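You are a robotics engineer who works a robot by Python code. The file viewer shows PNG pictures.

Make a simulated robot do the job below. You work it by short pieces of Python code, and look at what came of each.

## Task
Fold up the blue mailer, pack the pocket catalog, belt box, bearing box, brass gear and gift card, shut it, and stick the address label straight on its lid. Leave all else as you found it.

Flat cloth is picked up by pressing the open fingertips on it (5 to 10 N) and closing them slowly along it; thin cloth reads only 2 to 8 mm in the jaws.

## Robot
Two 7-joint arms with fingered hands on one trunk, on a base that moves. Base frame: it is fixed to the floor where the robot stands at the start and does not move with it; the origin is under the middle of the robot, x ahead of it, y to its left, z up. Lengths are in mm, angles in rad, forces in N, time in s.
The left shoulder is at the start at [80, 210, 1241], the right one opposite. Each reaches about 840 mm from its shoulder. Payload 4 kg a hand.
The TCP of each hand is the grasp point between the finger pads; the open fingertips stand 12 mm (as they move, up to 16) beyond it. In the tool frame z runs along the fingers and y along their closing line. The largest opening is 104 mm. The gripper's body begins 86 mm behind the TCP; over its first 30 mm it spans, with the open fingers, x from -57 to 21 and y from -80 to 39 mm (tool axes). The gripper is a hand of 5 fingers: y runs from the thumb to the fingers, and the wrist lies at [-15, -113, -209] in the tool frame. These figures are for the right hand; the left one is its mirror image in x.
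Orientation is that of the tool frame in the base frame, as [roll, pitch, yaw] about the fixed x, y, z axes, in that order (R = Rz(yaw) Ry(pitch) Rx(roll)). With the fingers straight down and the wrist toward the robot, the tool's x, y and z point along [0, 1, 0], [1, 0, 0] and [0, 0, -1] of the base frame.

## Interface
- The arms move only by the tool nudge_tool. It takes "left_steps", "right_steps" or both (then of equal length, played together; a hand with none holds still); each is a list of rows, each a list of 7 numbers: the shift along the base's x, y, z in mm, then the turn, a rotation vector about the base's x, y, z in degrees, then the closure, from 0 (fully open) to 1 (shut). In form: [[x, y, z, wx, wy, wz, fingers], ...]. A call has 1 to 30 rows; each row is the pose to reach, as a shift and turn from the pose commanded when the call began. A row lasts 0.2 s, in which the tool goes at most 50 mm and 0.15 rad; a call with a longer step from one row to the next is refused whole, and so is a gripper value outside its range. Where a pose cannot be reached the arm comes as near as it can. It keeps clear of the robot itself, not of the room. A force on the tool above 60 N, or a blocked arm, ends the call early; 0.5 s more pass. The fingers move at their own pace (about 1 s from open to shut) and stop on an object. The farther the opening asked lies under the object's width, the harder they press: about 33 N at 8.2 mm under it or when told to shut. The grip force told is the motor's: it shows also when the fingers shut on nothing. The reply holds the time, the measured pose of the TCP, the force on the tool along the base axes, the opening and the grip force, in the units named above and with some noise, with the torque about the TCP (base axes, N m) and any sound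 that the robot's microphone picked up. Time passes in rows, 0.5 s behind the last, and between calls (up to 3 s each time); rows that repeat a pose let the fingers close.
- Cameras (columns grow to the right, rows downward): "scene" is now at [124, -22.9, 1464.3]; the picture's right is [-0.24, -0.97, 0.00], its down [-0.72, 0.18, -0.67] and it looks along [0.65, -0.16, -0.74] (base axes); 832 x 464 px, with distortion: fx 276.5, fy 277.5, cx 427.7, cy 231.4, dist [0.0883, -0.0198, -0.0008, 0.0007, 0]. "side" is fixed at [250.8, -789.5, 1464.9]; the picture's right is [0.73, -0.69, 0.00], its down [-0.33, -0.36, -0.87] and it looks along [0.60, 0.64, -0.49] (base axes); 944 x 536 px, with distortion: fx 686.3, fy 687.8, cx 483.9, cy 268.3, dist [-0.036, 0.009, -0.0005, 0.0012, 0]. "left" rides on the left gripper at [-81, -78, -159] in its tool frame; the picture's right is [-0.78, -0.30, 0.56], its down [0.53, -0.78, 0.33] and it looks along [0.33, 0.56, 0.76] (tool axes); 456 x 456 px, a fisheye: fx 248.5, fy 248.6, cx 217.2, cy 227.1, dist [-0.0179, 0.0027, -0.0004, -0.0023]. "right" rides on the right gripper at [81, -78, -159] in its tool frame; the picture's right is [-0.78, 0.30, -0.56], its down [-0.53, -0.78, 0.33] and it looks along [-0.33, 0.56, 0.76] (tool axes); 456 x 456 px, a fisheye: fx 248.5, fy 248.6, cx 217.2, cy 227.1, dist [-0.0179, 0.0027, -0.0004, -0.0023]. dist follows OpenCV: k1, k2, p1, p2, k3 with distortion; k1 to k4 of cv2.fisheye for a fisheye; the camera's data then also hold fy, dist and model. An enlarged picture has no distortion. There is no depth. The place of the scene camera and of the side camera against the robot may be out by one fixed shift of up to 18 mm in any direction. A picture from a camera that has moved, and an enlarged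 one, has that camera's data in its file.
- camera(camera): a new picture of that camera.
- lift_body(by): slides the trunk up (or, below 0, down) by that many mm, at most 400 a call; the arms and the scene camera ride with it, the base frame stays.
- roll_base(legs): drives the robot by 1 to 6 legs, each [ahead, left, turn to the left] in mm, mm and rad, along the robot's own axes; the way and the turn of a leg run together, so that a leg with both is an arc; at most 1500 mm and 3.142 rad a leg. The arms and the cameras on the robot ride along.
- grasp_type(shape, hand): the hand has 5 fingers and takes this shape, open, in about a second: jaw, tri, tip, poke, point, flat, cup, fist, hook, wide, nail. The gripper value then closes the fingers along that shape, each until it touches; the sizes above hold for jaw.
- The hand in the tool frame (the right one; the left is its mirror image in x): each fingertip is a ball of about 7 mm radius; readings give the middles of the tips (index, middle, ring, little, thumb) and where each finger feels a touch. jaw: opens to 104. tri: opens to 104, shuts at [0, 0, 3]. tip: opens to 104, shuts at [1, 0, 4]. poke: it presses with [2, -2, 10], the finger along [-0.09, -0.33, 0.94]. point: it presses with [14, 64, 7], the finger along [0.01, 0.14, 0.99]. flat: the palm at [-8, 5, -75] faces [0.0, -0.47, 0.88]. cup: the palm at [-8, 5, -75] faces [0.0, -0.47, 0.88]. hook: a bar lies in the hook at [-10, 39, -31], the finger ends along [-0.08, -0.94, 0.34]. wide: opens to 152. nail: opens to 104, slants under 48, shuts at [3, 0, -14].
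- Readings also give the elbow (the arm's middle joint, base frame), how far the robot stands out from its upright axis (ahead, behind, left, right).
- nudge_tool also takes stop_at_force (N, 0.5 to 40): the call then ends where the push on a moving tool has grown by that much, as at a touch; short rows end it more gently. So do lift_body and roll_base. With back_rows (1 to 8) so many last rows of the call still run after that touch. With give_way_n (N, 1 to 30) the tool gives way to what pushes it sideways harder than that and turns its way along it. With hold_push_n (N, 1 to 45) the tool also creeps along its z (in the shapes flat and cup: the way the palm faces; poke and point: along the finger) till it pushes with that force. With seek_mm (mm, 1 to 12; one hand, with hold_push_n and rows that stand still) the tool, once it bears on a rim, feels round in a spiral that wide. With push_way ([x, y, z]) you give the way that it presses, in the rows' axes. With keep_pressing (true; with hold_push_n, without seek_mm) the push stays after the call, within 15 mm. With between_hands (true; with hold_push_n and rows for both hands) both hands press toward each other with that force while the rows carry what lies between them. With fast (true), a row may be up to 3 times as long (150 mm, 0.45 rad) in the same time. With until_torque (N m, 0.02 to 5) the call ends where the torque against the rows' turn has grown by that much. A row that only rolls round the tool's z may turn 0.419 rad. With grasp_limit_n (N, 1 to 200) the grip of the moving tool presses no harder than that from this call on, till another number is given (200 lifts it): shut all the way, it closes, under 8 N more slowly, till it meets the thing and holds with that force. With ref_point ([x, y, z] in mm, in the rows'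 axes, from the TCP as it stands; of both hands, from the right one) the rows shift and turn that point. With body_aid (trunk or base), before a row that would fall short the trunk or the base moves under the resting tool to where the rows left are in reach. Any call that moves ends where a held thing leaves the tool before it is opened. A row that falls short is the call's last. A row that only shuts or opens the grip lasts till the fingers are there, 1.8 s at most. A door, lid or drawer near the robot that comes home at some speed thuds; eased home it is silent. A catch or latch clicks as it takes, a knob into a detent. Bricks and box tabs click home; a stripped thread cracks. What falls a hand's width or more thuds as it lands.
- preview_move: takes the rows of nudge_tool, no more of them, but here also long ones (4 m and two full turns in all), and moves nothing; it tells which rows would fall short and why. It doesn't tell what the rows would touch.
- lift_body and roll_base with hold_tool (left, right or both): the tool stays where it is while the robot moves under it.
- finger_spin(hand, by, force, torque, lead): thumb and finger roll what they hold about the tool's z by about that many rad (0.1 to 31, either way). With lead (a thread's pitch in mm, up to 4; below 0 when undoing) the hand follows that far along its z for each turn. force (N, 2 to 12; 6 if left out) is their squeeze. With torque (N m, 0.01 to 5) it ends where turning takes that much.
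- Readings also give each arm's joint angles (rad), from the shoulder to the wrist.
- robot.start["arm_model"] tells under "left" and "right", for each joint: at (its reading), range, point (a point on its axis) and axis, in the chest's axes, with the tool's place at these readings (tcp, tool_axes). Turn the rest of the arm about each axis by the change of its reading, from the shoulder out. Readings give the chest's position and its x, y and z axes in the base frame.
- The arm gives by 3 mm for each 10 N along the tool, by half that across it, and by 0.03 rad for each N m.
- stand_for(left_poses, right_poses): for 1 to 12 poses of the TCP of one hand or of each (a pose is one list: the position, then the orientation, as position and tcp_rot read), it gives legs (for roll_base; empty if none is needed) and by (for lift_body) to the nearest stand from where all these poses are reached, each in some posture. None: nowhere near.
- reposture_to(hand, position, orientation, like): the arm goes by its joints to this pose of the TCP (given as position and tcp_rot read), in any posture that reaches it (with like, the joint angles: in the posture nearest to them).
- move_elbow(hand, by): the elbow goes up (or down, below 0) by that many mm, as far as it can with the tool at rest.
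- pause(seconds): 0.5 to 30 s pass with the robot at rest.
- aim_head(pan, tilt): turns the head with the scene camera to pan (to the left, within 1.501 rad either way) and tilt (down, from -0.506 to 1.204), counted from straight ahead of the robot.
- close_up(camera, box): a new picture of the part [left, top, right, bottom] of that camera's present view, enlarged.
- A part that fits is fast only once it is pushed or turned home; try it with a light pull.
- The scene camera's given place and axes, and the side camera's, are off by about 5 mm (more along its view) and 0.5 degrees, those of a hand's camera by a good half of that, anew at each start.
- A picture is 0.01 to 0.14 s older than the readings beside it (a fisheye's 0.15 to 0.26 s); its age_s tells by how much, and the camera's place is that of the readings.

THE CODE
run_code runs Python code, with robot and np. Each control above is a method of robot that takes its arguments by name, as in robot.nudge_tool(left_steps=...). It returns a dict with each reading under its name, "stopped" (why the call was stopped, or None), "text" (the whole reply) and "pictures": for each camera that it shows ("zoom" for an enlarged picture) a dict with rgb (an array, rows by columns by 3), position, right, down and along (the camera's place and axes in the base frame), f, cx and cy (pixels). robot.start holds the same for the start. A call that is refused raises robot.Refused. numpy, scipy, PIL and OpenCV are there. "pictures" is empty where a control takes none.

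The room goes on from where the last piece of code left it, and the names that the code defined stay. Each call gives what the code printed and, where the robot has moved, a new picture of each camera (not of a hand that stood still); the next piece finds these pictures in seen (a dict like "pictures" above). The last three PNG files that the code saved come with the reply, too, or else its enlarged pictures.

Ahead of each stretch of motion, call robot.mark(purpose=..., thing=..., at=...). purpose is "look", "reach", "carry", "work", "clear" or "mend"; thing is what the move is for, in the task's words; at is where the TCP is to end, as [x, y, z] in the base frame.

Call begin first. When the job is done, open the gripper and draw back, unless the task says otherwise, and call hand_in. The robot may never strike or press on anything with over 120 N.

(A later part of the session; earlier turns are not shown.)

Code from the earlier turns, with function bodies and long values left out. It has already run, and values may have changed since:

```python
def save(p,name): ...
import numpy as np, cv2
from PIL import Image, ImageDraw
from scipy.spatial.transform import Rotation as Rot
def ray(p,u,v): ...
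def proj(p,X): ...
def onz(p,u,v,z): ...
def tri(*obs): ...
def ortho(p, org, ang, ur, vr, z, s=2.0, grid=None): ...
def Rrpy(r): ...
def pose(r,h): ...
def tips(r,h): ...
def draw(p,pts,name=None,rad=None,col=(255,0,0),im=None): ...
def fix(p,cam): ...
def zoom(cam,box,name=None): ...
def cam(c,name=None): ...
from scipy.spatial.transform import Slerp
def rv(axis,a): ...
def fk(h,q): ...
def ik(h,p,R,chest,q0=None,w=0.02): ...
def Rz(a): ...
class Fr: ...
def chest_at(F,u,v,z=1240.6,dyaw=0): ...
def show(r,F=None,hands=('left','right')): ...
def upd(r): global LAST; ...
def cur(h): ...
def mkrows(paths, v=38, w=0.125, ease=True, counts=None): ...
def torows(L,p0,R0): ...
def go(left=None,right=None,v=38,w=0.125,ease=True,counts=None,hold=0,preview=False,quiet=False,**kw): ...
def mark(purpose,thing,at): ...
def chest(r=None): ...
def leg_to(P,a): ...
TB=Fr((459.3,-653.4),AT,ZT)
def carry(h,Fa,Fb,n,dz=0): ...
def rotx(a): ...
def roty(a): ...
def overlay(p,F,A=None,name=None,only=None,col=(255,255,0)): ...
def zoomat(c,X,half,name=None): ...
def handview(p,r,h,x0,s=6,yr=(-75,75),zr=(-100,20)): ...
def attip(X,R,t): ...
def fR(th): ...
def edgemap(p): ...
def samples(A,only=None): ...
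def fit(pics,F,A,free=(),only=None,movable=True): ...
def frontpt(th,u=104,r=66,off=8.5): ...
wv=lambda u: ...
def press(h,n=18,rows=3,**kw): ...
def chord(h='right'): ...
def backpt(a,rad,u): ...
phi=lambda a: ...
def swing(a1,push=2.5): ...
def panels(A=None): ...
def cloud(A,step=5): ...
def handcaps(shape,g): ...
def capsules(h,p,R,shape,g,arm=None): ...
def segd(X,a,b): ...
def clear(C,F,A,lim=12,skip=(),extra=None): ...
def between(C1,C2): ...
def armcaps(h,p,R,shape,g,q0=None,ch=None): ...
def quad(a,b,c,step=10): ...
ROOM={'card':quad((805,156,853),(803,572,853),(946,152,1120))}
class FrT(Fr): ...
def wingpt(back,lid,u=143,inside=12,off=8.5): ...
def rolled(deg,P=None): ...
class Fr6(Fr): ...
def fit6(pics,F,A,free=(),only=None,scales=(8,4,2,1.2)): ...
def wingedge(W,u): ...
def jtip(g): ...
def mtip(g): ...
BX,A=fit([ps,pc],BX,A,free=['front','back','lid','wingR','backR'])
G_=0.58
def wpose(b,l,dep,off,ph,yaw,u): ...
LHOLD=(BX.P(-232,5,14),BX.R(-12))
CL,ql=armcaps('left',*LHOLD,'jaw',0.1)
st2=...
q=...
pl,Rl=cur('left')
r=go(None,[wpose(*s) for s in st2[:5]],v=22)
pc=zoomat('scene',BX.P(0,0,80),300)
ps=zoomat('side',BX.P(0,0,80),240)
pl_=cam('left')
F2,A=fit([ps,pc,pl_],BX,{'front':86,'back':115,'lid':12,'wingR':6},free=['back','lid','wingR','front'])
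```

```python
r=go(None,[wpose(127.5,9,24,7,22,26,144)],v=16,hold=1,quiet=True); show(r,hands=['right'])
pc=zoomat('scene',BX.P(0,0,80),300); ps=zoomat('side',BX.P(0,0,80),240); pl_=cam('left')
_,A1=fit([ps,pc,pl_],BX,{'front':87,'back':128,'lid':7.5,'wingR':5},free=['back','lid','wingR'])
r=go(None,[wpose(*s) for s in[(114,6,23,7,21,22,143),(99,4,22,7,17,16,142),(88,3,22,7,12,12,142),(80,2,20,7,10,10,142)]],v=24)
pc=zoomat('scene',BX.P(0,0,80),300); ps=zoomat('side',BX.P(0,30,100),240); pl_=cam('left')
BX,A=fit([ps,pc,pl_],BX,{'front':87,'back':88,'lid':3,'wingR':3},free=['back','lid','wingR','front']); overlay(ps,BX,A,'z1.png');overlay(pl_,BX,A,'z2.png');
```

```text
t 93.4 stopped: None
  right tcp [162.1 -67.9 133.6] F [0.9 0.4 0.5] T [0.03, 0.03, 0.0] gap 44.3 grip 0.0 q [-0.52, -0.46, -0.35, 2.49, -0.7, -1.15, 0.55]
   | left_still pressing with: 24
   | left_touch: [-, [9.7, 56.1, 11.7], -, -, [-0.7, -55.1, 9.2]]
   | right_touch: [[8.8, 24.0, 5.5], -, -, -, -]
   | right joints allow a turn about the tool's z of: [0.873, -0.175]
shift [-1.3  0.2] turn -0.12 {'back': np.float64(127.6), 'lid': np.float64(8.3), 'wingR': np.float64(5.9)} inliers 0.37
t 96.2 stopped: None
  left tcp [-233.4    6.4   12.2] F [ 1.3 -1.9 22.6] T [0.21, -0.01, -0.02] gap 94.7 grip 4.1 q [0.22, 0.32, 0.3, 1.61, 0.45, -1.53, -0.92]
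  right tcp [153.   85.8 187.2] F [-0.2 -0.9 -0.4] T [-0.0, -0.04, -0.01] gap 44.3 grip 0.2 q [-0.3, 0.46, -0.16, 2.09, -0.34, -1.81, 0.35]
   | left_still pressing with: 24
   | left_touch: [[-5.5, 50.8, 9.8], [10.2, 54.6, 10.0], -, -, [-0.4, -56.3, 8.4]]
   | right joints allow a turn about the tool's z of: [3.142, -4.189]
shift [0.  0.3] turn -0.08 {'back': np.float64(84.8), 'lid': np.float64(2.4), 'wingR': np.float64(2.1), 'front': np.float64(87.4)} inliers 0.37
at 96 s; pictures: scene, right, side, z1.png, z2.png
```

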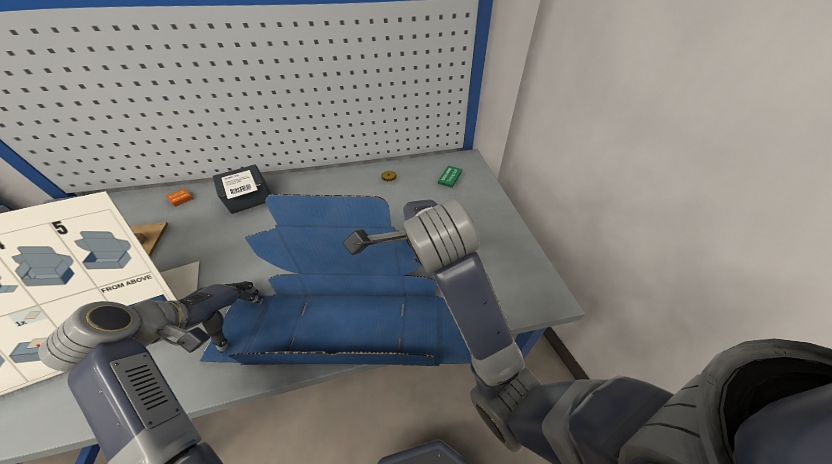

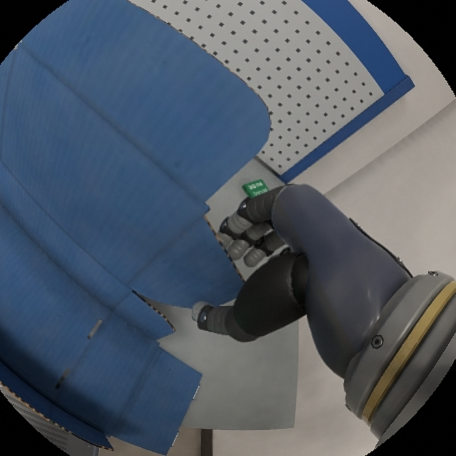

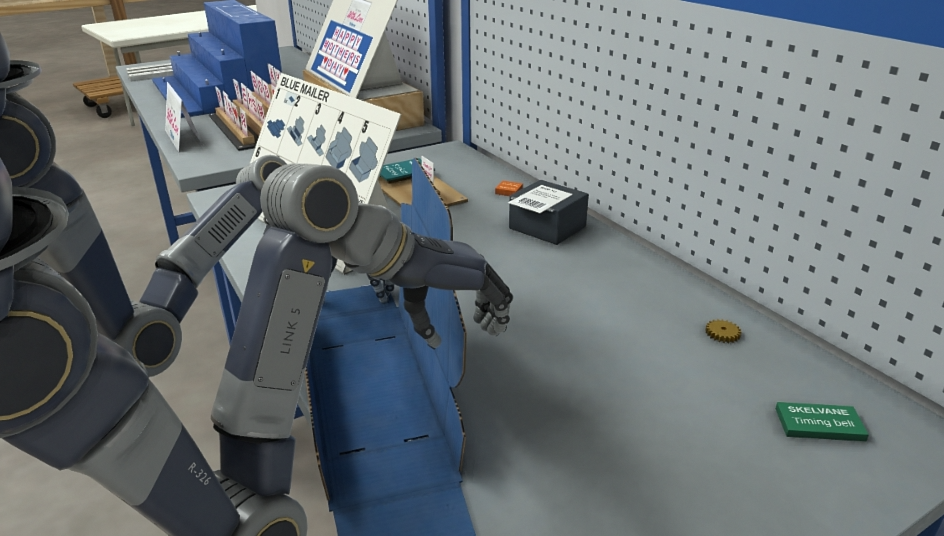

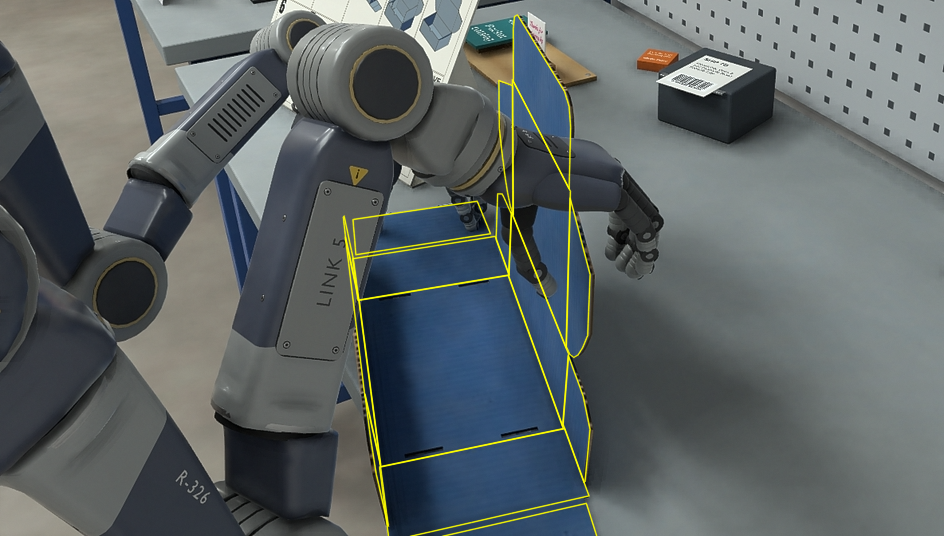

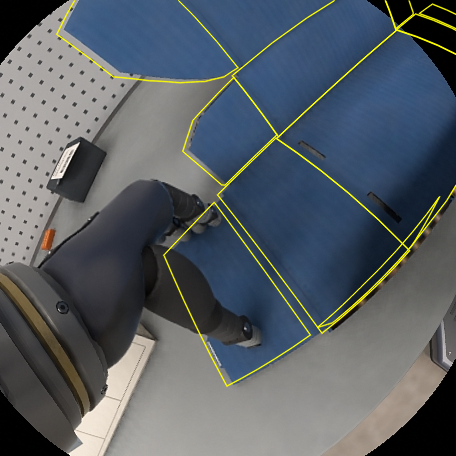

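```python
ps=zoomat('side',BX.P(150,0,40),75); i1=overlay(ps,BX,A)
pl_=zoom('left',[290,170,456,350]); i2=overlay(pl_,BX,A)
pr_=zoom('right',[0,330,200,456]); i3=overlay(pr_,BX,A)
Image.fromarray(i1).save('z1.png'); Image.fromarray(np.hstack([i2,i3])).save('z2.png')
pc=zoomat('scene',BX.P(0,-40,40),150); overlay(pc,BX,A,'z3.png');
```

```text
at 96 s; pictures: z1.png, z2.png, z3.png
```

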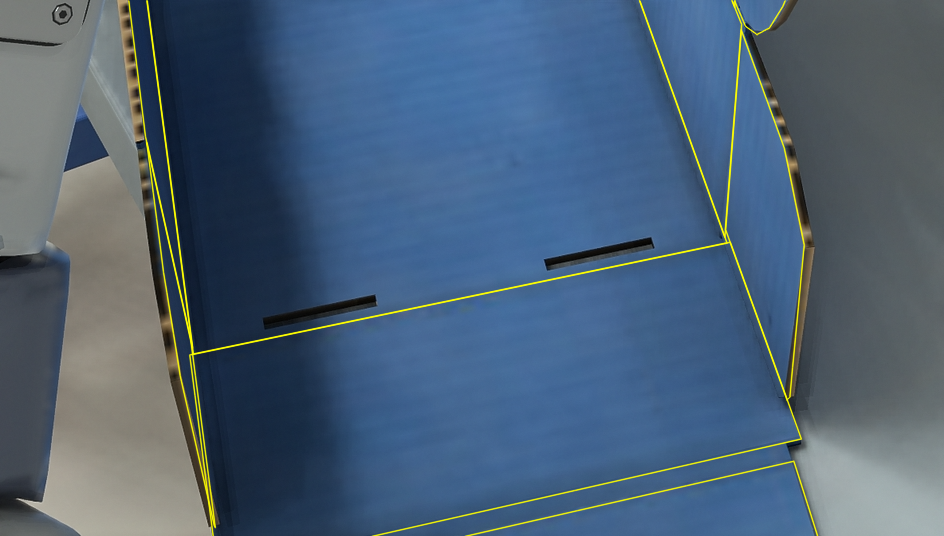

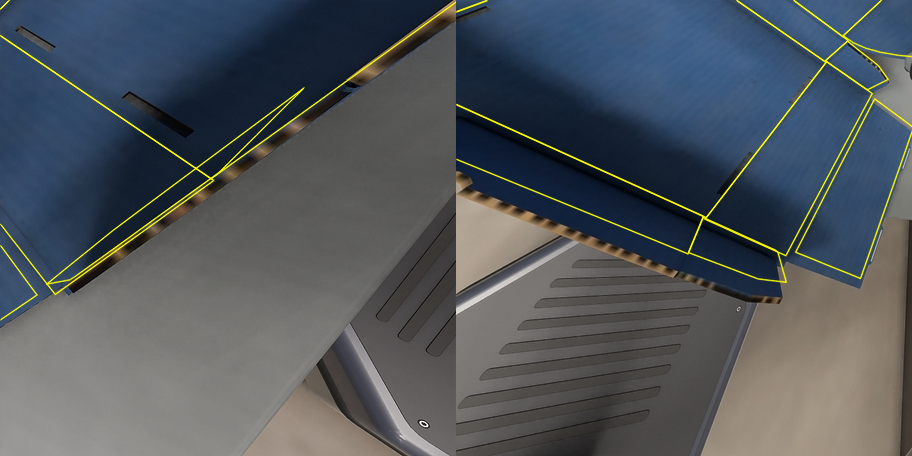

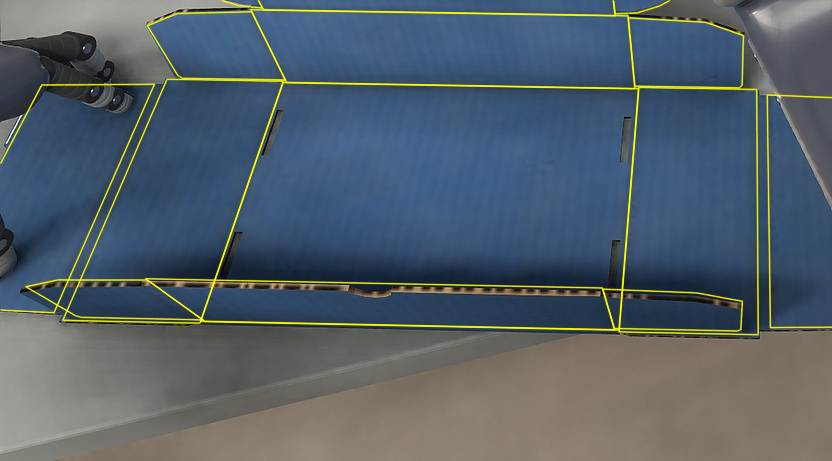

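```python
A={'front':85,'back':84.5,'lid':2.5,'wingR':2}
def earpt(wall,side,gam,r=58,w=42,off=8.5,A_=None):
    A_=A_ or A; sv=1 if wall=='back' else -1; su=1 if side=='R' else -1; g=np.radians(gam)
    loc=np.array([su*(118+r*np.cos(g)+off*np.sin(g)),sv*w,r*np.sin(g)-off*np.cos(g)])
    return rotx(sv*A_[wall])@loc+[0,sv*77.5,1.5]
def jt(g,h='right'): return np.array([6 if h=='right' else -6,7+52*(1-g),3.8])
def tt(g): return np.array([0,-8-52*(1-g),2.5])
LH2=(BX.P(-52,-2,14),BX.R(-65)); CL,ql=armcaps('left',*LH2,'jaw',0.3); print(np.round(ql,2).tolist(),{k:v for k,v in clear(CL,BX,A,20,extra=ROOM).items() if 'table' not in k and 'base' not in k.split('/')[1]})
def backear(gam,g=0.45,side='R',h='right',**k):
    su=1 if side=='R' else -1
    R=BX.R(su*(10-20*gam/130),-5,su*30); return attip(BX.P(earpt('back',side,gam,**k)),R,jt(g,h)),R,g
q=None
for gam in(0,30,60,90,110,130):
    p,R,g=backear(gam); C,q=armcaps('right',p,R,'jaw',g,q); print(gam,np.round(q,2).tolist(),clear(C,BX,{**A,'backR':gam},9),between(C,CL))
def frontear(gam,g=0.3,side='R',**k):
    su=1 if side=='R' else -1
    R=BX.R(su*(50+30*gam/130),35); return attip(BX.P(earpt('front',side,gam,**{'w':46,**k})),R,tt(g)),R,g
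for gam in(0,30,60,90,110,130):
    p,R,g=frontear(gam); C,q=armcaps('right',p,R,'jaw',g,q); print(gam,np.round(q,2).tolist(),clear(C,BX,{**A,'backR':90,'frontR':gam},9),between(C,CL))
```

```text
[0.43, 0.36, -0.44, 1.59, 0.8, -1.72, -1.19] {'littletip/back': 15, 'little/back': 12, 'little/lid': 19}
0 [-0.02, 0.0, 0.13, 1.97, 0.46, -1.38, 0.18] {'indextip/backR': 0, 'index/backR': 7, 'middletip/backR': 3} (176, 'indextip', 'index')
30 [-0.06, -0.13, 0.08, 2.1, 0.37, -1.31, 0.33] {'indextip/backR': 0, 'index/backR': 8} (163, 'indextip', 'index')
60 [-0.12, -0.22, -0.04, 2.17, 0.19, -1.23, 0.56] {'indextip/backR': 0, 'index/backR': 8} (141, 'indextip', 'index')
90 [-0.19, -0.22, -0.18, 2.17, -0.05, -1.21, 0.83] {'indextip/backR': 0, 'index/backR': 6} (112, 'indextip', 'index')
110 [-0.23, -0.17, -0.27, 2.13, -0.18, -1.24, 1.01] {'indextip/backR': 0, 'index/backR': 3} (92, 'indextip', 'index')
130 [-0.26, -0.09, -0.33, 2.07, -0.27, -1.28, 1.15] {'indextip/backR': 0, 'index/backR': 1} (74, 'indextip', 'index')
0 [-0.94, -0.81, 0.24, 2.24, -0.41, -0.23, 0.62] {'thumbtip/frontR': 0, 'thumb/frontR': 2} (125, 'indextip', 'index')
30 [-1.28, -0.84, 0.57, 2.18, 0.03, -0.2, 0.41] {'thumbtip/frontR': 0, 'thumb/frontR': 4} (110, 'indextip', 'index')
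60 [-1.43, -0.77, 0.8, 2.1, 0.87, -0.28, -0.36] {'thumbtip/frontR': -1, 'thumb/frontR': 5} (88, 'indextip', 'index')
90 [-1.28, -0.44, 0.9, 2.01, 1.16, -0.67, -0.86] {'thumbtip/frontR': -1, 'thumb/frontR': 5} (60, 'indextip', 'index')
110 [-1.17, -0.26, 0.88, 1.95, 1.15, -0.87, -0.98] {'thumbtip/frontR': -1, 'thumb/frontR': 4} (42, 'indextip', 'palm')
130 [-1.1, -0.16, 0.83, 1.92, 1.13, -0.98, -1.04] {'thumbtip/frontR': -1, 'thumb/frontR': 3} (24, 'middletip', 'palm')
at 96 s; pictures: none, as the robot has not moved
```

```python
pl,Rl=cur('left'); pr,Rr=cur('right')
p0,R0,g0=backear(0,off=16)
Rp=[(pr+BX.D(35,-3,4),BX.R(10,6,5),0.5),(pr+BX.D(72,-8,-25),BX.R(10,2,15),g0),(p0+BX.D(38,0,45),BX.R(10,-3,27),g0),(p0+BX.D(14,0,8),R0,g0),(p0,R0,g0)]
Lp=[(pl+[0,0,22],Rl,0.05),(BX.P(-175,3,42),BX.R(-32),0.2),(BX.P(-95,0,42),BX.R(-55),0.3),(BX.P(-54,-2,34),LH2[1],0.3),(BX.P(-52,-2,19),LH2[1],0.3)]
out=mkrows({'left':Lp,'right':Rp},v=32)
for (a,b,c),(d,e,f) in zip(out['right'],out['left']):
    c1=clear(capsules('right',a,b,'jaw',c),BX,A,5); c2={k:v for k,v in clear(capsules('left',d,e,'jaw',f),BX,A,6).items() if 'table' not in k}
    if c1 or c2: print(BX.inv(a).round(),c1,c2)
mark('reach','blue mailer back right ear',p0)
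r=go(Lp,Rp,v=32,quiet=True); r=press('left',20,rows=4); show(r)
pc=zoomat('scene',BX.P(0,0,80),300); ps=zoomat('side',BX.P(0,30,100),240)
BX,A=fit([ps,pc],BX,A,free=['back','lid']); print(BX.inv(tips(r,'right')),earpt('back','R',0))
```

```text
[225.  77. 159.] {} {'littletip/backL': 5, 'little/backL': 4}
[226.  73. 139.] {} {'little/backL': 5}
[227.  70. 118.] {} {'little/wingL': 5, 'little/back': 5}
[191.  64.  45.] {} {'indextip/base': 6, 'middletip/base': 5}
t 100.4 stopped: None
  left tcp [-51.8  -2.   13.9] F [-4.5 -1.6 21.7] T [0.38, -0.4, 0.11] gap 75.6 grip 2.4 q [0.03, 0.32, 0.06, 1.61, 0.65, -1.81, -1.29]
  right tcp [188.5  64.3  42.6] F [0.5 0.5 0.1] T [-0.02, 0.04, 0.04] gap 56.7 grip 0.0 q [-0.07, 0.02, 0.19, 1.95, 0.46, -1.38, 0.16]
   | left_mean force: [0.55, 4.7, 20.01]
   | left_still pressing with: 20
   | left_touch: [[-10.2, 49.4, 11.4], [8.8, 40.4, 12.2], -, -, [-4.4, -49.5, 11.7]]
   | right_mean force: [-0.05, 0.01, 0.07]
   | left joints allow a turn about the tool's z of: [2.618, -2.618]
shift [-0.3 -0.9] turn 0.05 {'back': np.float64(83.7), 'lid': np.float64(3.7)} inliers 0.53
[[174.4  98.1  39.9]
 [187.8 101.1  31. ]
 [204.  104.2  26.3]
 [222.5 110.6  29.5]
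 [194.7  30.   42.3]] [176.   90.6  42.3]
at 100 s; pictures: scene, right, left, side, 250_zoom.png, 252_zoom.png
```

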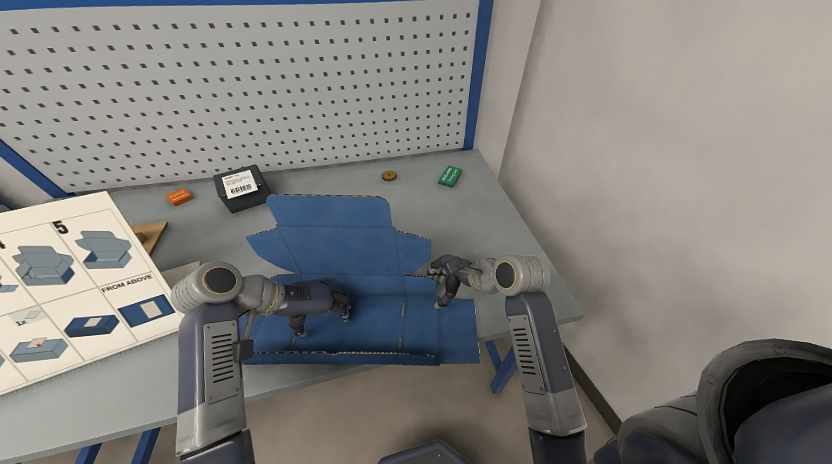

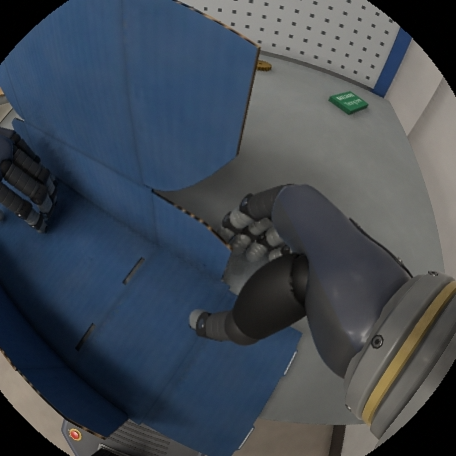

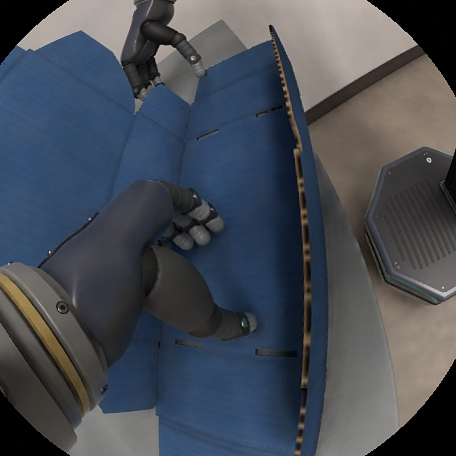

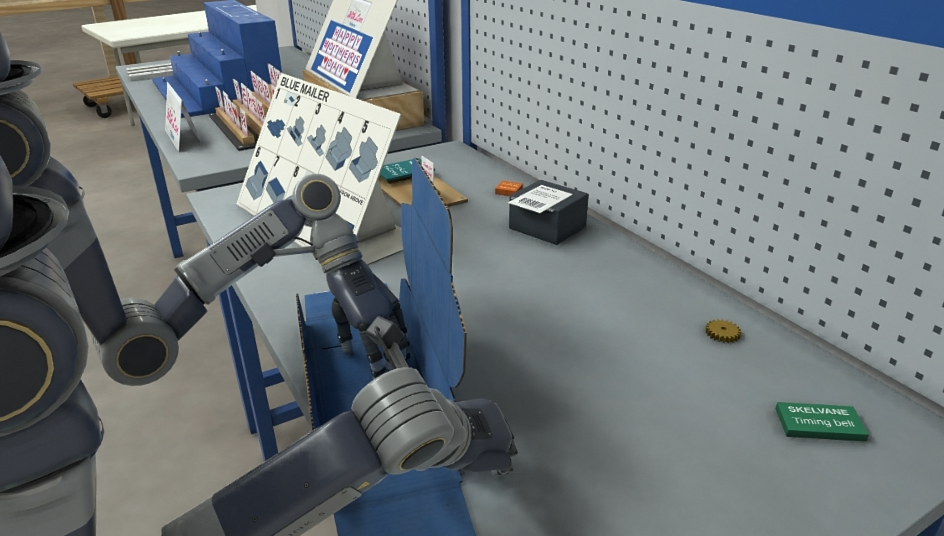

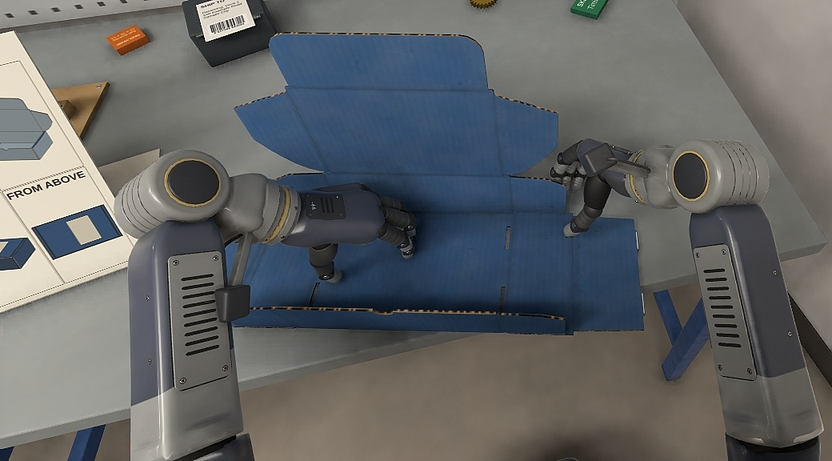

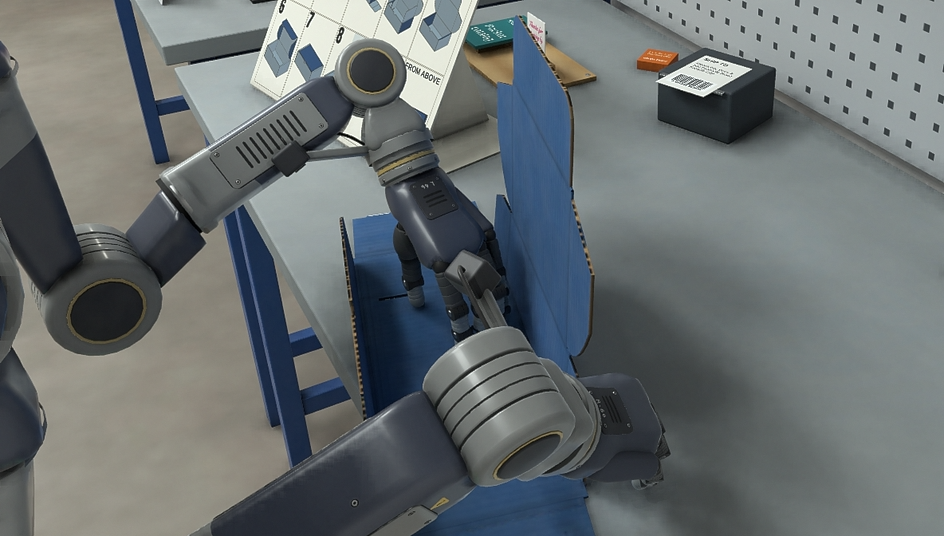

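```python
def look(free,guess={},name='z1.png',c=(0,0,60),half=170,hands=(),movable=True,commit=True,only=None):
    global BX,A
    pc=zoomat('scene',BX.P(c),half*1.15); ps=zoomat('side',BX.P(c),half); ph=[cam(h) for h in hands]
    F2,A2=fit([ps,pc]+ph,BX,{**A,**guess},free=free,movable=movable,only=only)
    if commit: BX,A=F2,A2
    if name:
        a=overlay(ps,F2,A2); b=overlay(pc,F2,A2)
        Image.fromarray(np.hstack([cv2.resize(a,(704,400),interpolation=cv2.INTER_AREA),cv2.resize(b,(722,400),interpolation=cv2.INTER_AREA)])).save(name)
    return F2,A2
A['back']=84
path=[backear(g) for g in(0,15,30,45,60,75,90,105,118,130)]
mark('work','blue mailer back right ear',path[-1][0])
r=go(None,path,v=16,hold=1,quiet=True); show(r,hands=['right'])
look(['backR','back'],{'backR':128},c=(90,20,50),half=120,commit=False,movable=False)
r=go(None,[backear(g) for g in(112,95,80)],v=18,quiet=True); show(r,hands=['right'])
look(['backR','back'],{'backR':88},name='z2.png',c=(90,20,50),half=120,movable=False);
```

```text
t 103.8 stopped: None
  right tcp [91.6 -3.3 52.1] F [-0.  -0.8 -0.3] T [0.04, -0.0, -0.01] gap 57.2 grip 0.0 q [-0.32, -0.09, -0.28, 2.08, -0.27, -1.29, 1.16]
   | left_still pressing with: 20
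   | left_touch: [[-10.2, 47.7, 11.0], [9.1, 39.4, 11.5], -, -, [-3.3, -44.3, 12.9]]
   | right_touch: [[10.6, 37.7, 11.9], -, -, -, -]
   | right joints allow a turn about the tool's z of: [0.873, -4.887]
shift [-0.   3.3] turn -0.69 {'backR': np.float64(138.6), 'back': np.float64(80.7)} inliers 0.18
t 105.1 stopped: None
  right tcp [144.4  -9.4  51.4] F [-0.  -1.6 -0.3] T [-0.04, -0.02, 0.01] gap 57.4 grip 0.1 q [-0.22, -0.24, -0.1, 2.19, 0.03, -1.2, 0.76]
   | left_still pressing with: 20
   | left_touch: [[-9.6, 47.7, 11.5], [9.4, 38.2, 10.9], -, -, [-2.8, -44.6, 11.0]]
   | right joints allow a turn about the tool's z of: [0.873, -4.363]
shift [-0. -0.] turn -0.0 {'backR': np.float64(86.6), 'back': np.float64(79.8)} inliers 0.24
at 105 s; pictures: scene, right, left, side, z1.png, z2.png
```

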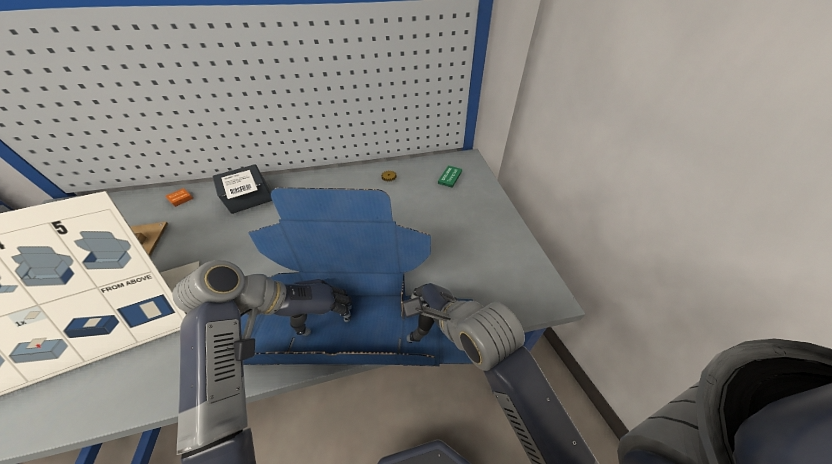

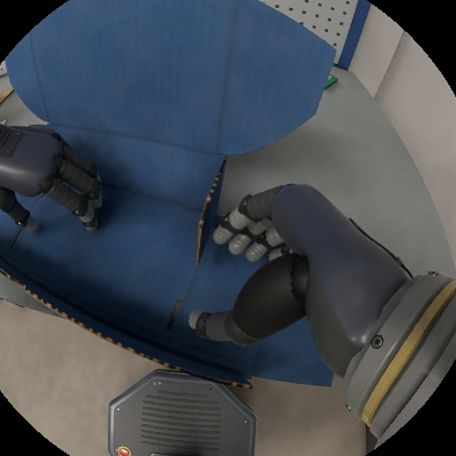

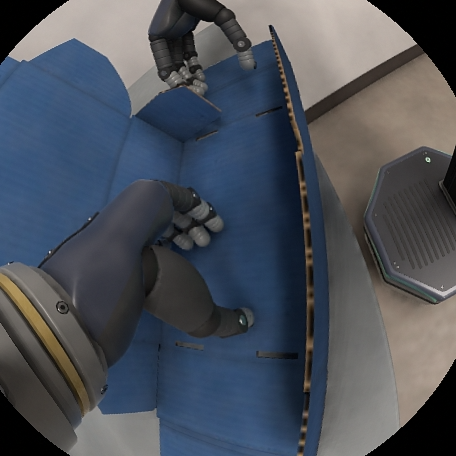

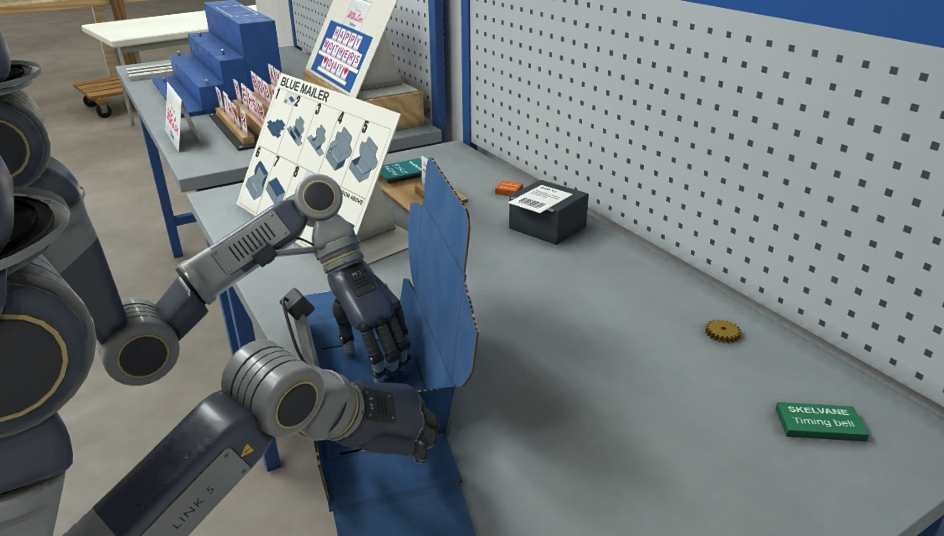

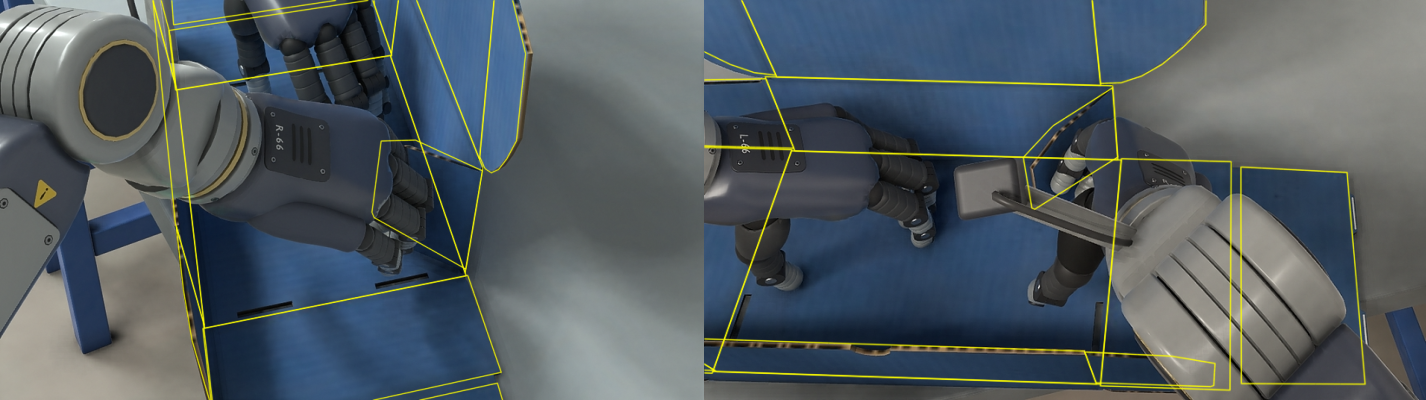

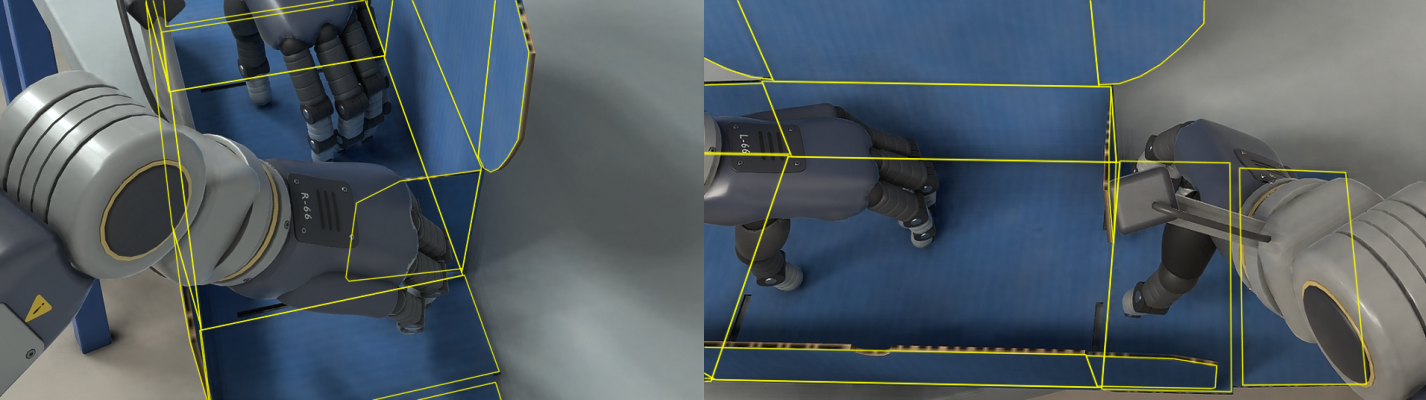

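```python
A['backR']=89; A['back']=80
def frontear(gam,g=0.36,side='R',**k):
    su=1 if side=='R' else -1
    R=BX.R(su*(52+28*gam/130),38); return attip(BX.P(earpt('front',side,gam,**{'w':46,**k})),R,tt(g)),R,g
def check(h,path,AA,shape='jaw',lim=5,v=30,other=None,skip=()):
    out=mkrows({h:path},v=v)[h]; q=None
    for a,b,c in out:
        C,q=armcaps(h,a,b,shape,c,q); c1={k:x for k,x in clear(C,BX,AA,lim,extra=ROOM).items() if not any(s in k for s in skip)}
        o=between(C,other) if other else None
        if c1 or (o and o[0]<20): print(BX.inv(a).round(),c1,o)
    print('end q',np.round(q,2).tolist())
pr,Rr=cur('right'); p0,R0,g0=frontear(0,off=18)
Rm=Slerp([0,1],Rot.from_matrix([Rr,R0]))
app=[(attip(BX.P(200,-45,52),Rm(0.4).as_matrix(),tt(0.42)),Rm(0.4).as_matrix(),0.42),(attip(BX.P(214,-92,52),Rm(0.85).as_matrix(),tt(0.38)),Rm(0.85).as_matrix(),0.38),(attip(BX.P(198,-108,48),R0,tt(g0)),R0,g0),(p0,R0,g0)]
CL,_=armcaps('left',*cur('left'),'jaw',0.3)
check('right',app,A,other=CL)
sweep=[frontear(g) for g in(0,15,30,45,60,75,90,105,118,130)]
go(None,app+sweep,preview=True);
```

```text
end q [-0.15, -0.83, -0.02, 2.22, 1.33, -0.48, -1.45]
15 rows: every row is in reach
right fingertips at the last pose, as now bent (base frame): [[615.0, -154.0, 949.0], [628.0, -164.0, 950.0], [640.0, -176.0, 953.0], [649.0, -190.0, 963.0], [585.0, -204.0, 905.0]]
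at 105 s; pictures: scene, side
```

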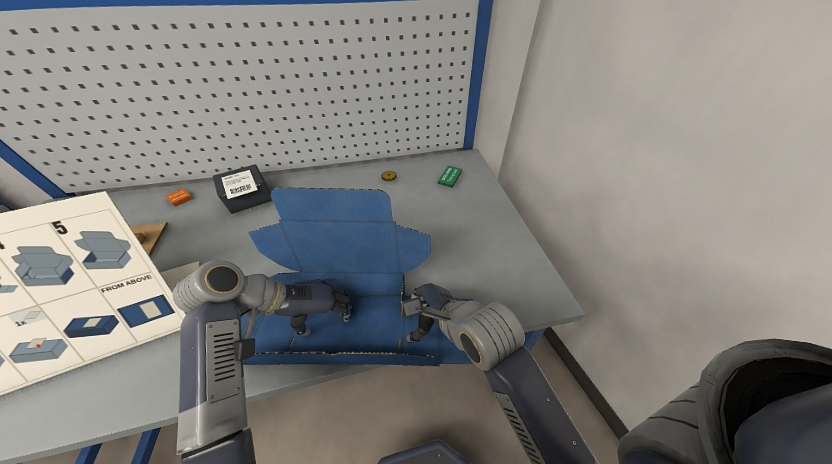

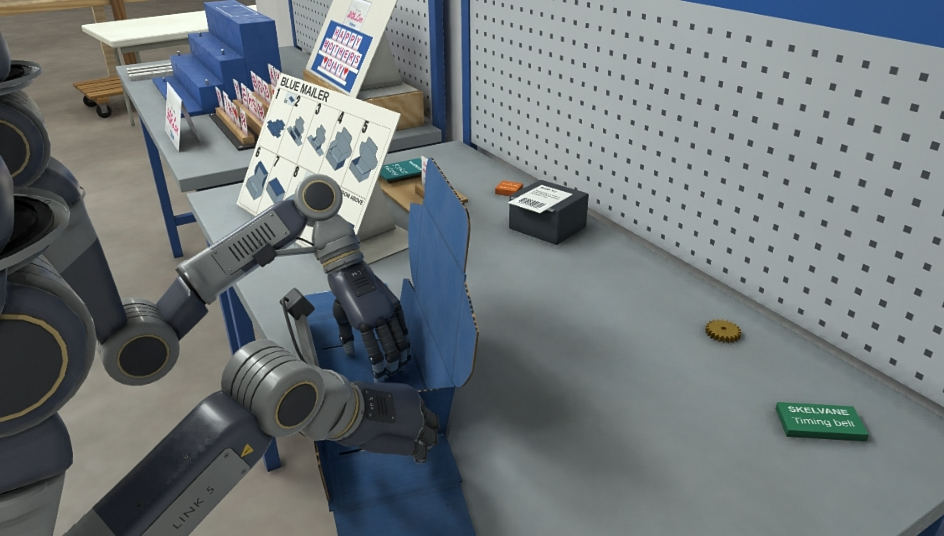

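```python
mark('reach','blue mailer front right ear',p0)
r=go(None,app,v=30,quiet=True); print(BX.inv(tips(r,'right'))[4],earpt('front','R',0,w=46,off=18),r['stopped'])
mark('work','blue mailer front right ear',sweep[-1][0])
r=go(None,sweep,v=16,hold=1,quiet=True); show(r,hands=['right']); print(BX.inv(tips(r,'right'))[4],earpt('front','R',130,w=46))
r=go(None,[frontear(g) for g in(112,95,78)],v=18,quiet=True); show(r,hands=['right'])
A['frontR']=89
look(['back','front'],name='z2.png',c=(90,0,50),half=120,movable=False,commit=False);
```

```text
[173.8 -99.7  45.7] [176.  -99.4  45.8] None
t 110.2 stopped: None
  right tcp [ 58.3 -25.   79. ] F [0.4 0.8 0.3] T [0.02, 0.01, 0.03] gap 65.6 grip 0.0 q [-1.86, -0.76, 1.07, 1.91, 1.56, -0.32, -0.95]
   | left_still pressing with: 20
   | left_touch: [[-10.7, 47.2, 10.9], [9.3, 39.1, 11.0], -, -, [-2.6, -45.1, 11.1]]
   | right_touch: [-, -, -, -, [5.8, -36.7, 6.3]]
   | right joints allow a turn about the tool's z of: [0.0, -0.349]
[ 87.5 -29.5  52. ] [ 87.2 -31.8  51.7]
t 111.4 stopped: None
  right tcp [110.1 -14.   79.5] F [0.1 0.4 0.4] T [-0.01, -0.0, -0.01] gap 66.1 grip 0.2 q [-1.48, -0.74, 0.86, 2.03, 1.32, -0.29, -0.83]
   | left_still pressing with: 20
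   | left_touch: [[-9.8, 47.7, 11.1], [9.1, 38.8, 11.1], -, -, [-3.2, -44.9, 10.7]]
   | right joints allow a turn about the tool's z of: [1.571, -0.873]
shift [-0.  0.] turn 0.0 {'back': np.float64(79.6), 'front': np.float64(85.6)} inliers 0.28
at 111 s; pictures: scene, right, side, z2.png
```

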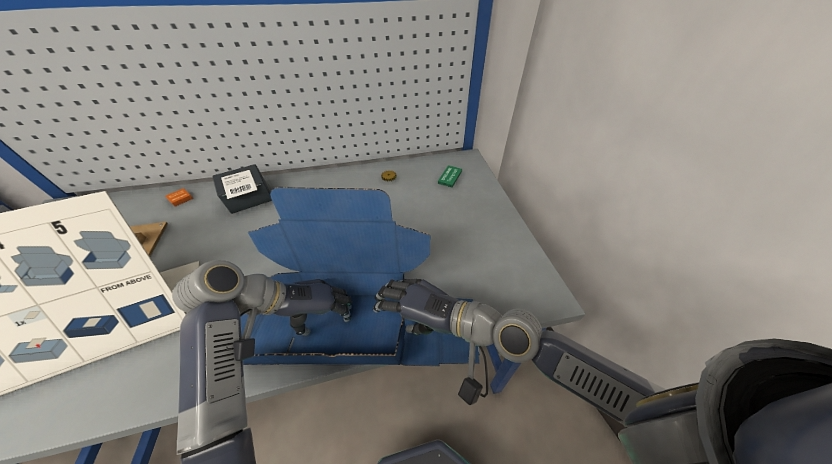

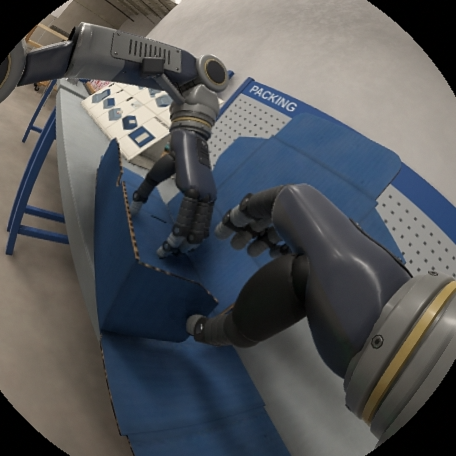

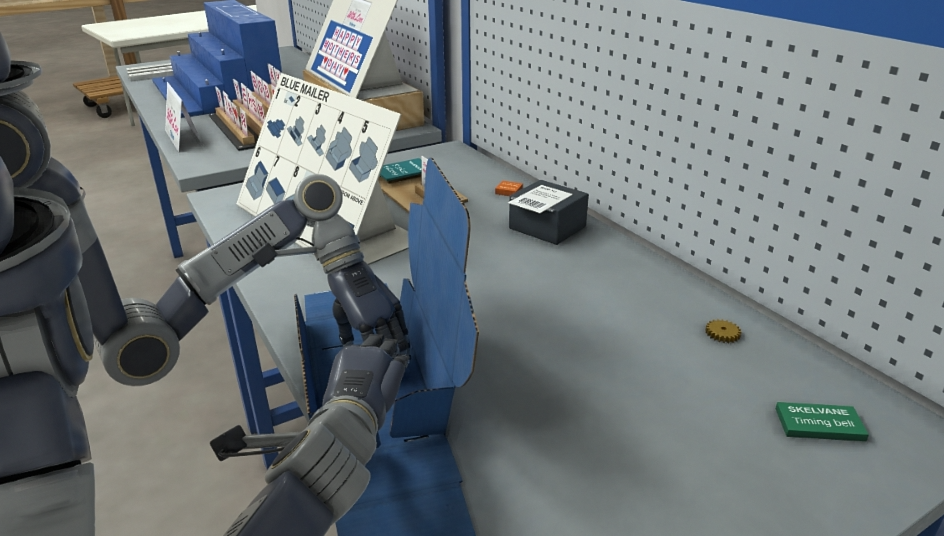

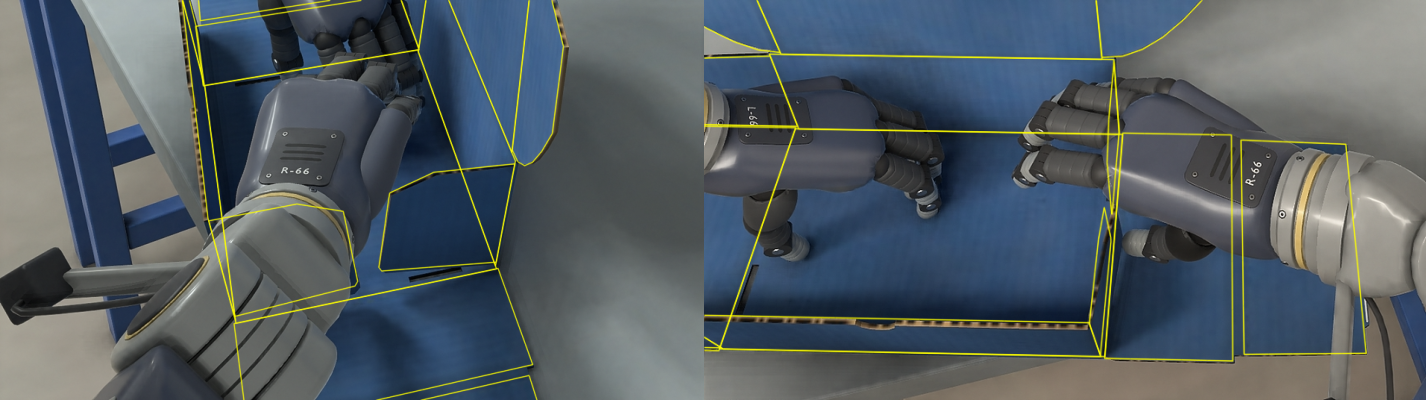

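```python
A.update({'frontR':87,'front':84,'back':80})
def sidept(th,rho,r,off,v,side='R'):
    su=1 if side=='R' else -1; a,b,c=np.radians([th,th+rho/2,th+rho])
    u=120.5+79.5*np.cos(a)+7*np.cos(b)+r*np.cos(c)+off*np.sin(c); w=1.5+79.5*np.sin(a)+7*np.sin(b)+r*np.sin(c)-off*np.cos(c)
    return np.array([su*u,v,w])
def thumbside(th,rho,r=63,off=8.5,v=-46,ph=35,yaw=75,g=0.58,side='R'):
    su=1 if side=='R' else -1; R=BX.R(su*yaw,ph); return attip(BX.P(sidept(th,rho,r,off,v,side)),R,tt(g)),R,g
def mt(g,h='right'): return np.array([-11 if h=='right' else 11,7+52*(1-g),4.])
def fingerside(th,rho,r=52,off=12,v=-3,ph=28,yaw=82,g=0.36,side='R'):
    su=1 if side=='R' else -1; R=BX.R(su*yaw,ph); return attip(BX.P(sidept(th,rho,r,off,v,side)),R,mt(g,'right' if su>0 else 'left')),R,g
print('table edge under thumb',TB.inv(BX.P(sidept(0,0,63,12,-46))))
app=[(attip(BX.P(215,-35,50),BX.R(70,36),tt(0.45)),BX.R(70,36),0.45),thumbside(0,0,r=100,off=-15),thumbside(0,0,r=94,off=12),thumbside(0,0,r=63,off=12.5)]
check('right',app,A,other=CL)
lift=[(8,4,63,11,-46,35),(18,9,62,9.5,-42,35),(32,15,61,8.5,-36,35),(48,16,60,8.5,-28,32),(64,15,60,8.5,-22,28),(78,14,60,8.5,-18,25),(90,14,60,8.5,-15,23)]
q=None
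for s in lift:
    p,R,g=thumbside(*s); C,q=armcaps('right',p,R,'jaw',g,q); print(s[0],np.round(q,2).tolist(),clear(C,BX,{**A,'sideR':s[0],'rollR':s[1]},7),between(C,CL))
```

```text
table edge under thumb [-288.3  -29.5  -10.5]
[261. -40.   8.] {'thumbtip/innerR': 0, 'thumb/innerR': 1} (223, 'index', 'index')
[248. -40.   8.] {'thumbtip/innerR': -6, 'thumb/innerR': -10} (210, 'index', 'index')
end q [-0.58, -0.52, 0.82, 1.8, 1.66, -1.25, -1.61]
8 [-0.8, -0.68, 0.9, 1.88, 1.8, -1.09, -1.55] {'thumbtip/innerR': -5, 'thumb/innerR': -8} (210, 'indextip', 'index')
18 [-0.73, -0.59, 0.95, 1.98, 1.69, -1.19, -1.4] {'thumbtip/innerR': -3, 'thumb/innerR': -6} (204, 'indextip', 'index')
32 [-0.79, -0.51, 1.02, 2.08, 1.59, -1.22, -1.22] {'thumbtip/innerR': -1, 'thumb/innerR': -1} (192, 'indextip', 'index')
48 [-1.01, -0.4, 1.17, 2.17, 1.39, -1.26, -0.96] {'thumbtip/innerR': -1, 'thumb/innerR': 2} (172, 'indextip', 'palm')
64 [-0.96, 0.0, 1.15, 2.21, 1.03, -1.58, -0.86] {'thumbtip/innerR': -1, 'thumb/innerR': 5} (143, 'indextip', 'palm')
78 [-0.79, 0.15, 0.84, 2.19, 0.82, -1.63, -0.78] {'thumbtip/innerR': -1} (116, 'indextip', 'palm')
90 [-0.69, 0.21, 0.6, 2.15, 0.7, -1.6, -0.7] {'thumbtip/innerR': -1} (91, 'indextip', 'palm')
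at 111 s; pictures: none, as the robot has not moved
```

```python
app=[(attip(BX.P(215,-35,50),BX.R(72,38),tt(0.45)),BX.R(72,38),0.45),thumbside(0,0,r=100,off=-15,ph=40),thumbside(0,0,r=94,off=16,ph=40),thumbside(0,0,r=80,off=19,ph=40),thumbside(0,0,r=63,off=19,ph=40)]
check('right',app,A,other=CL,lim=3)
lift=[(8,4,62,15,-46,40),(18,9,61,11.5,-42,39),(32,15,60,9,-36,37),(48,16,60,8.5,-28,33),(64,15,60,8.5,-22,28),(78,14,60,8.5,-18,25),(89,14,60,8.5,-15,23)]
mark('reach','blue mailer right side',app[-1][0])
r=go(None,app,v=[32,32,16,12,12],quiet=True); show(r,hands=['right']); print(BX.inv(tips(r,'right'))[[0,4]])
if not r['stopped']:
    mark('work','blue mailer right side',thumbside(*lift[-1])[0])
    r=go(None,[thumbside(*s) for s in lift],v=20)
    look(['sideR','rollR'],{'sideR':89,'rollR':14},c=(110,0,70),half=130,movable=False,commit=False);
```

```text
[249. -40.   4.] {'thumbtip/innerR': 1, 'thumb/innerR': -5} (215, 'index', 'index')
end q [-0.56, -0.52, 0.82, 1.71, 1.77, -1.29, -1.73]
t 114.9 stopped: None
  right tcp [248.3 -42.7   5.9] F [ 0.   0.6 -0.5] T [0.01, -0.02, 0.03] gap 42.8 grip 0.1 q [-0.96, -0.8, 0.82, 1.73, 2.16, -0.94, -1.87]
   | left_still pressing with: 20
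   | left_touch: [[-9.3, 47.6, 11.1], [9.5, 39.5, 10.7], -, -, [-2.8, -45.2, 11.4]]
   | right_touch: [-, -, -, -, [1.3, -29.7, -25.0]]
   | right joints allow a turn about the tool's z of: [1.92, -2.618]
[[223.1 -42.5  20.5]
 [269.4 -47.5 -15. ]]
t 120.0 stopped: None
  left tcp [-49.5  -1.8  14.3] F [ 1.2  0.6 20.5] T [0.15, -0.23, 0.05] gap 67.9 grip 0.4 q [0.03, 0.32, 0.06, 1.61, 0.64, -1.81, -1.29]
  right tcp [ 91.2  -7.7 160.8] F [1.2 0.1 0.4] T [-0.01, -0.04, 0.02] gap 42.8 grip 0.1 q [-0.61, 0.17, 0.51, 2.17, 0.72, -1.57, -0.69]
   | left_still pressing with: 20
   | left_touch: [[-9.9, 48.2, 11.6], [9.0, 39.1, 11.0], -, -, [-3.4, -45.3, 10.8]]
   | right_touch: [-, -, -, -, [2.3, -23.9, 7.8]]
   | right joints allow a turn about the tool's z of: [4.712, -3.665]
shift [0. 0.] turn 0.0 {'sideR': np.float64(87.0), 'rollR': np.float64(18.0)} inliers 0.18
at 120 s; pictures: scene, right, side, z1.png
```

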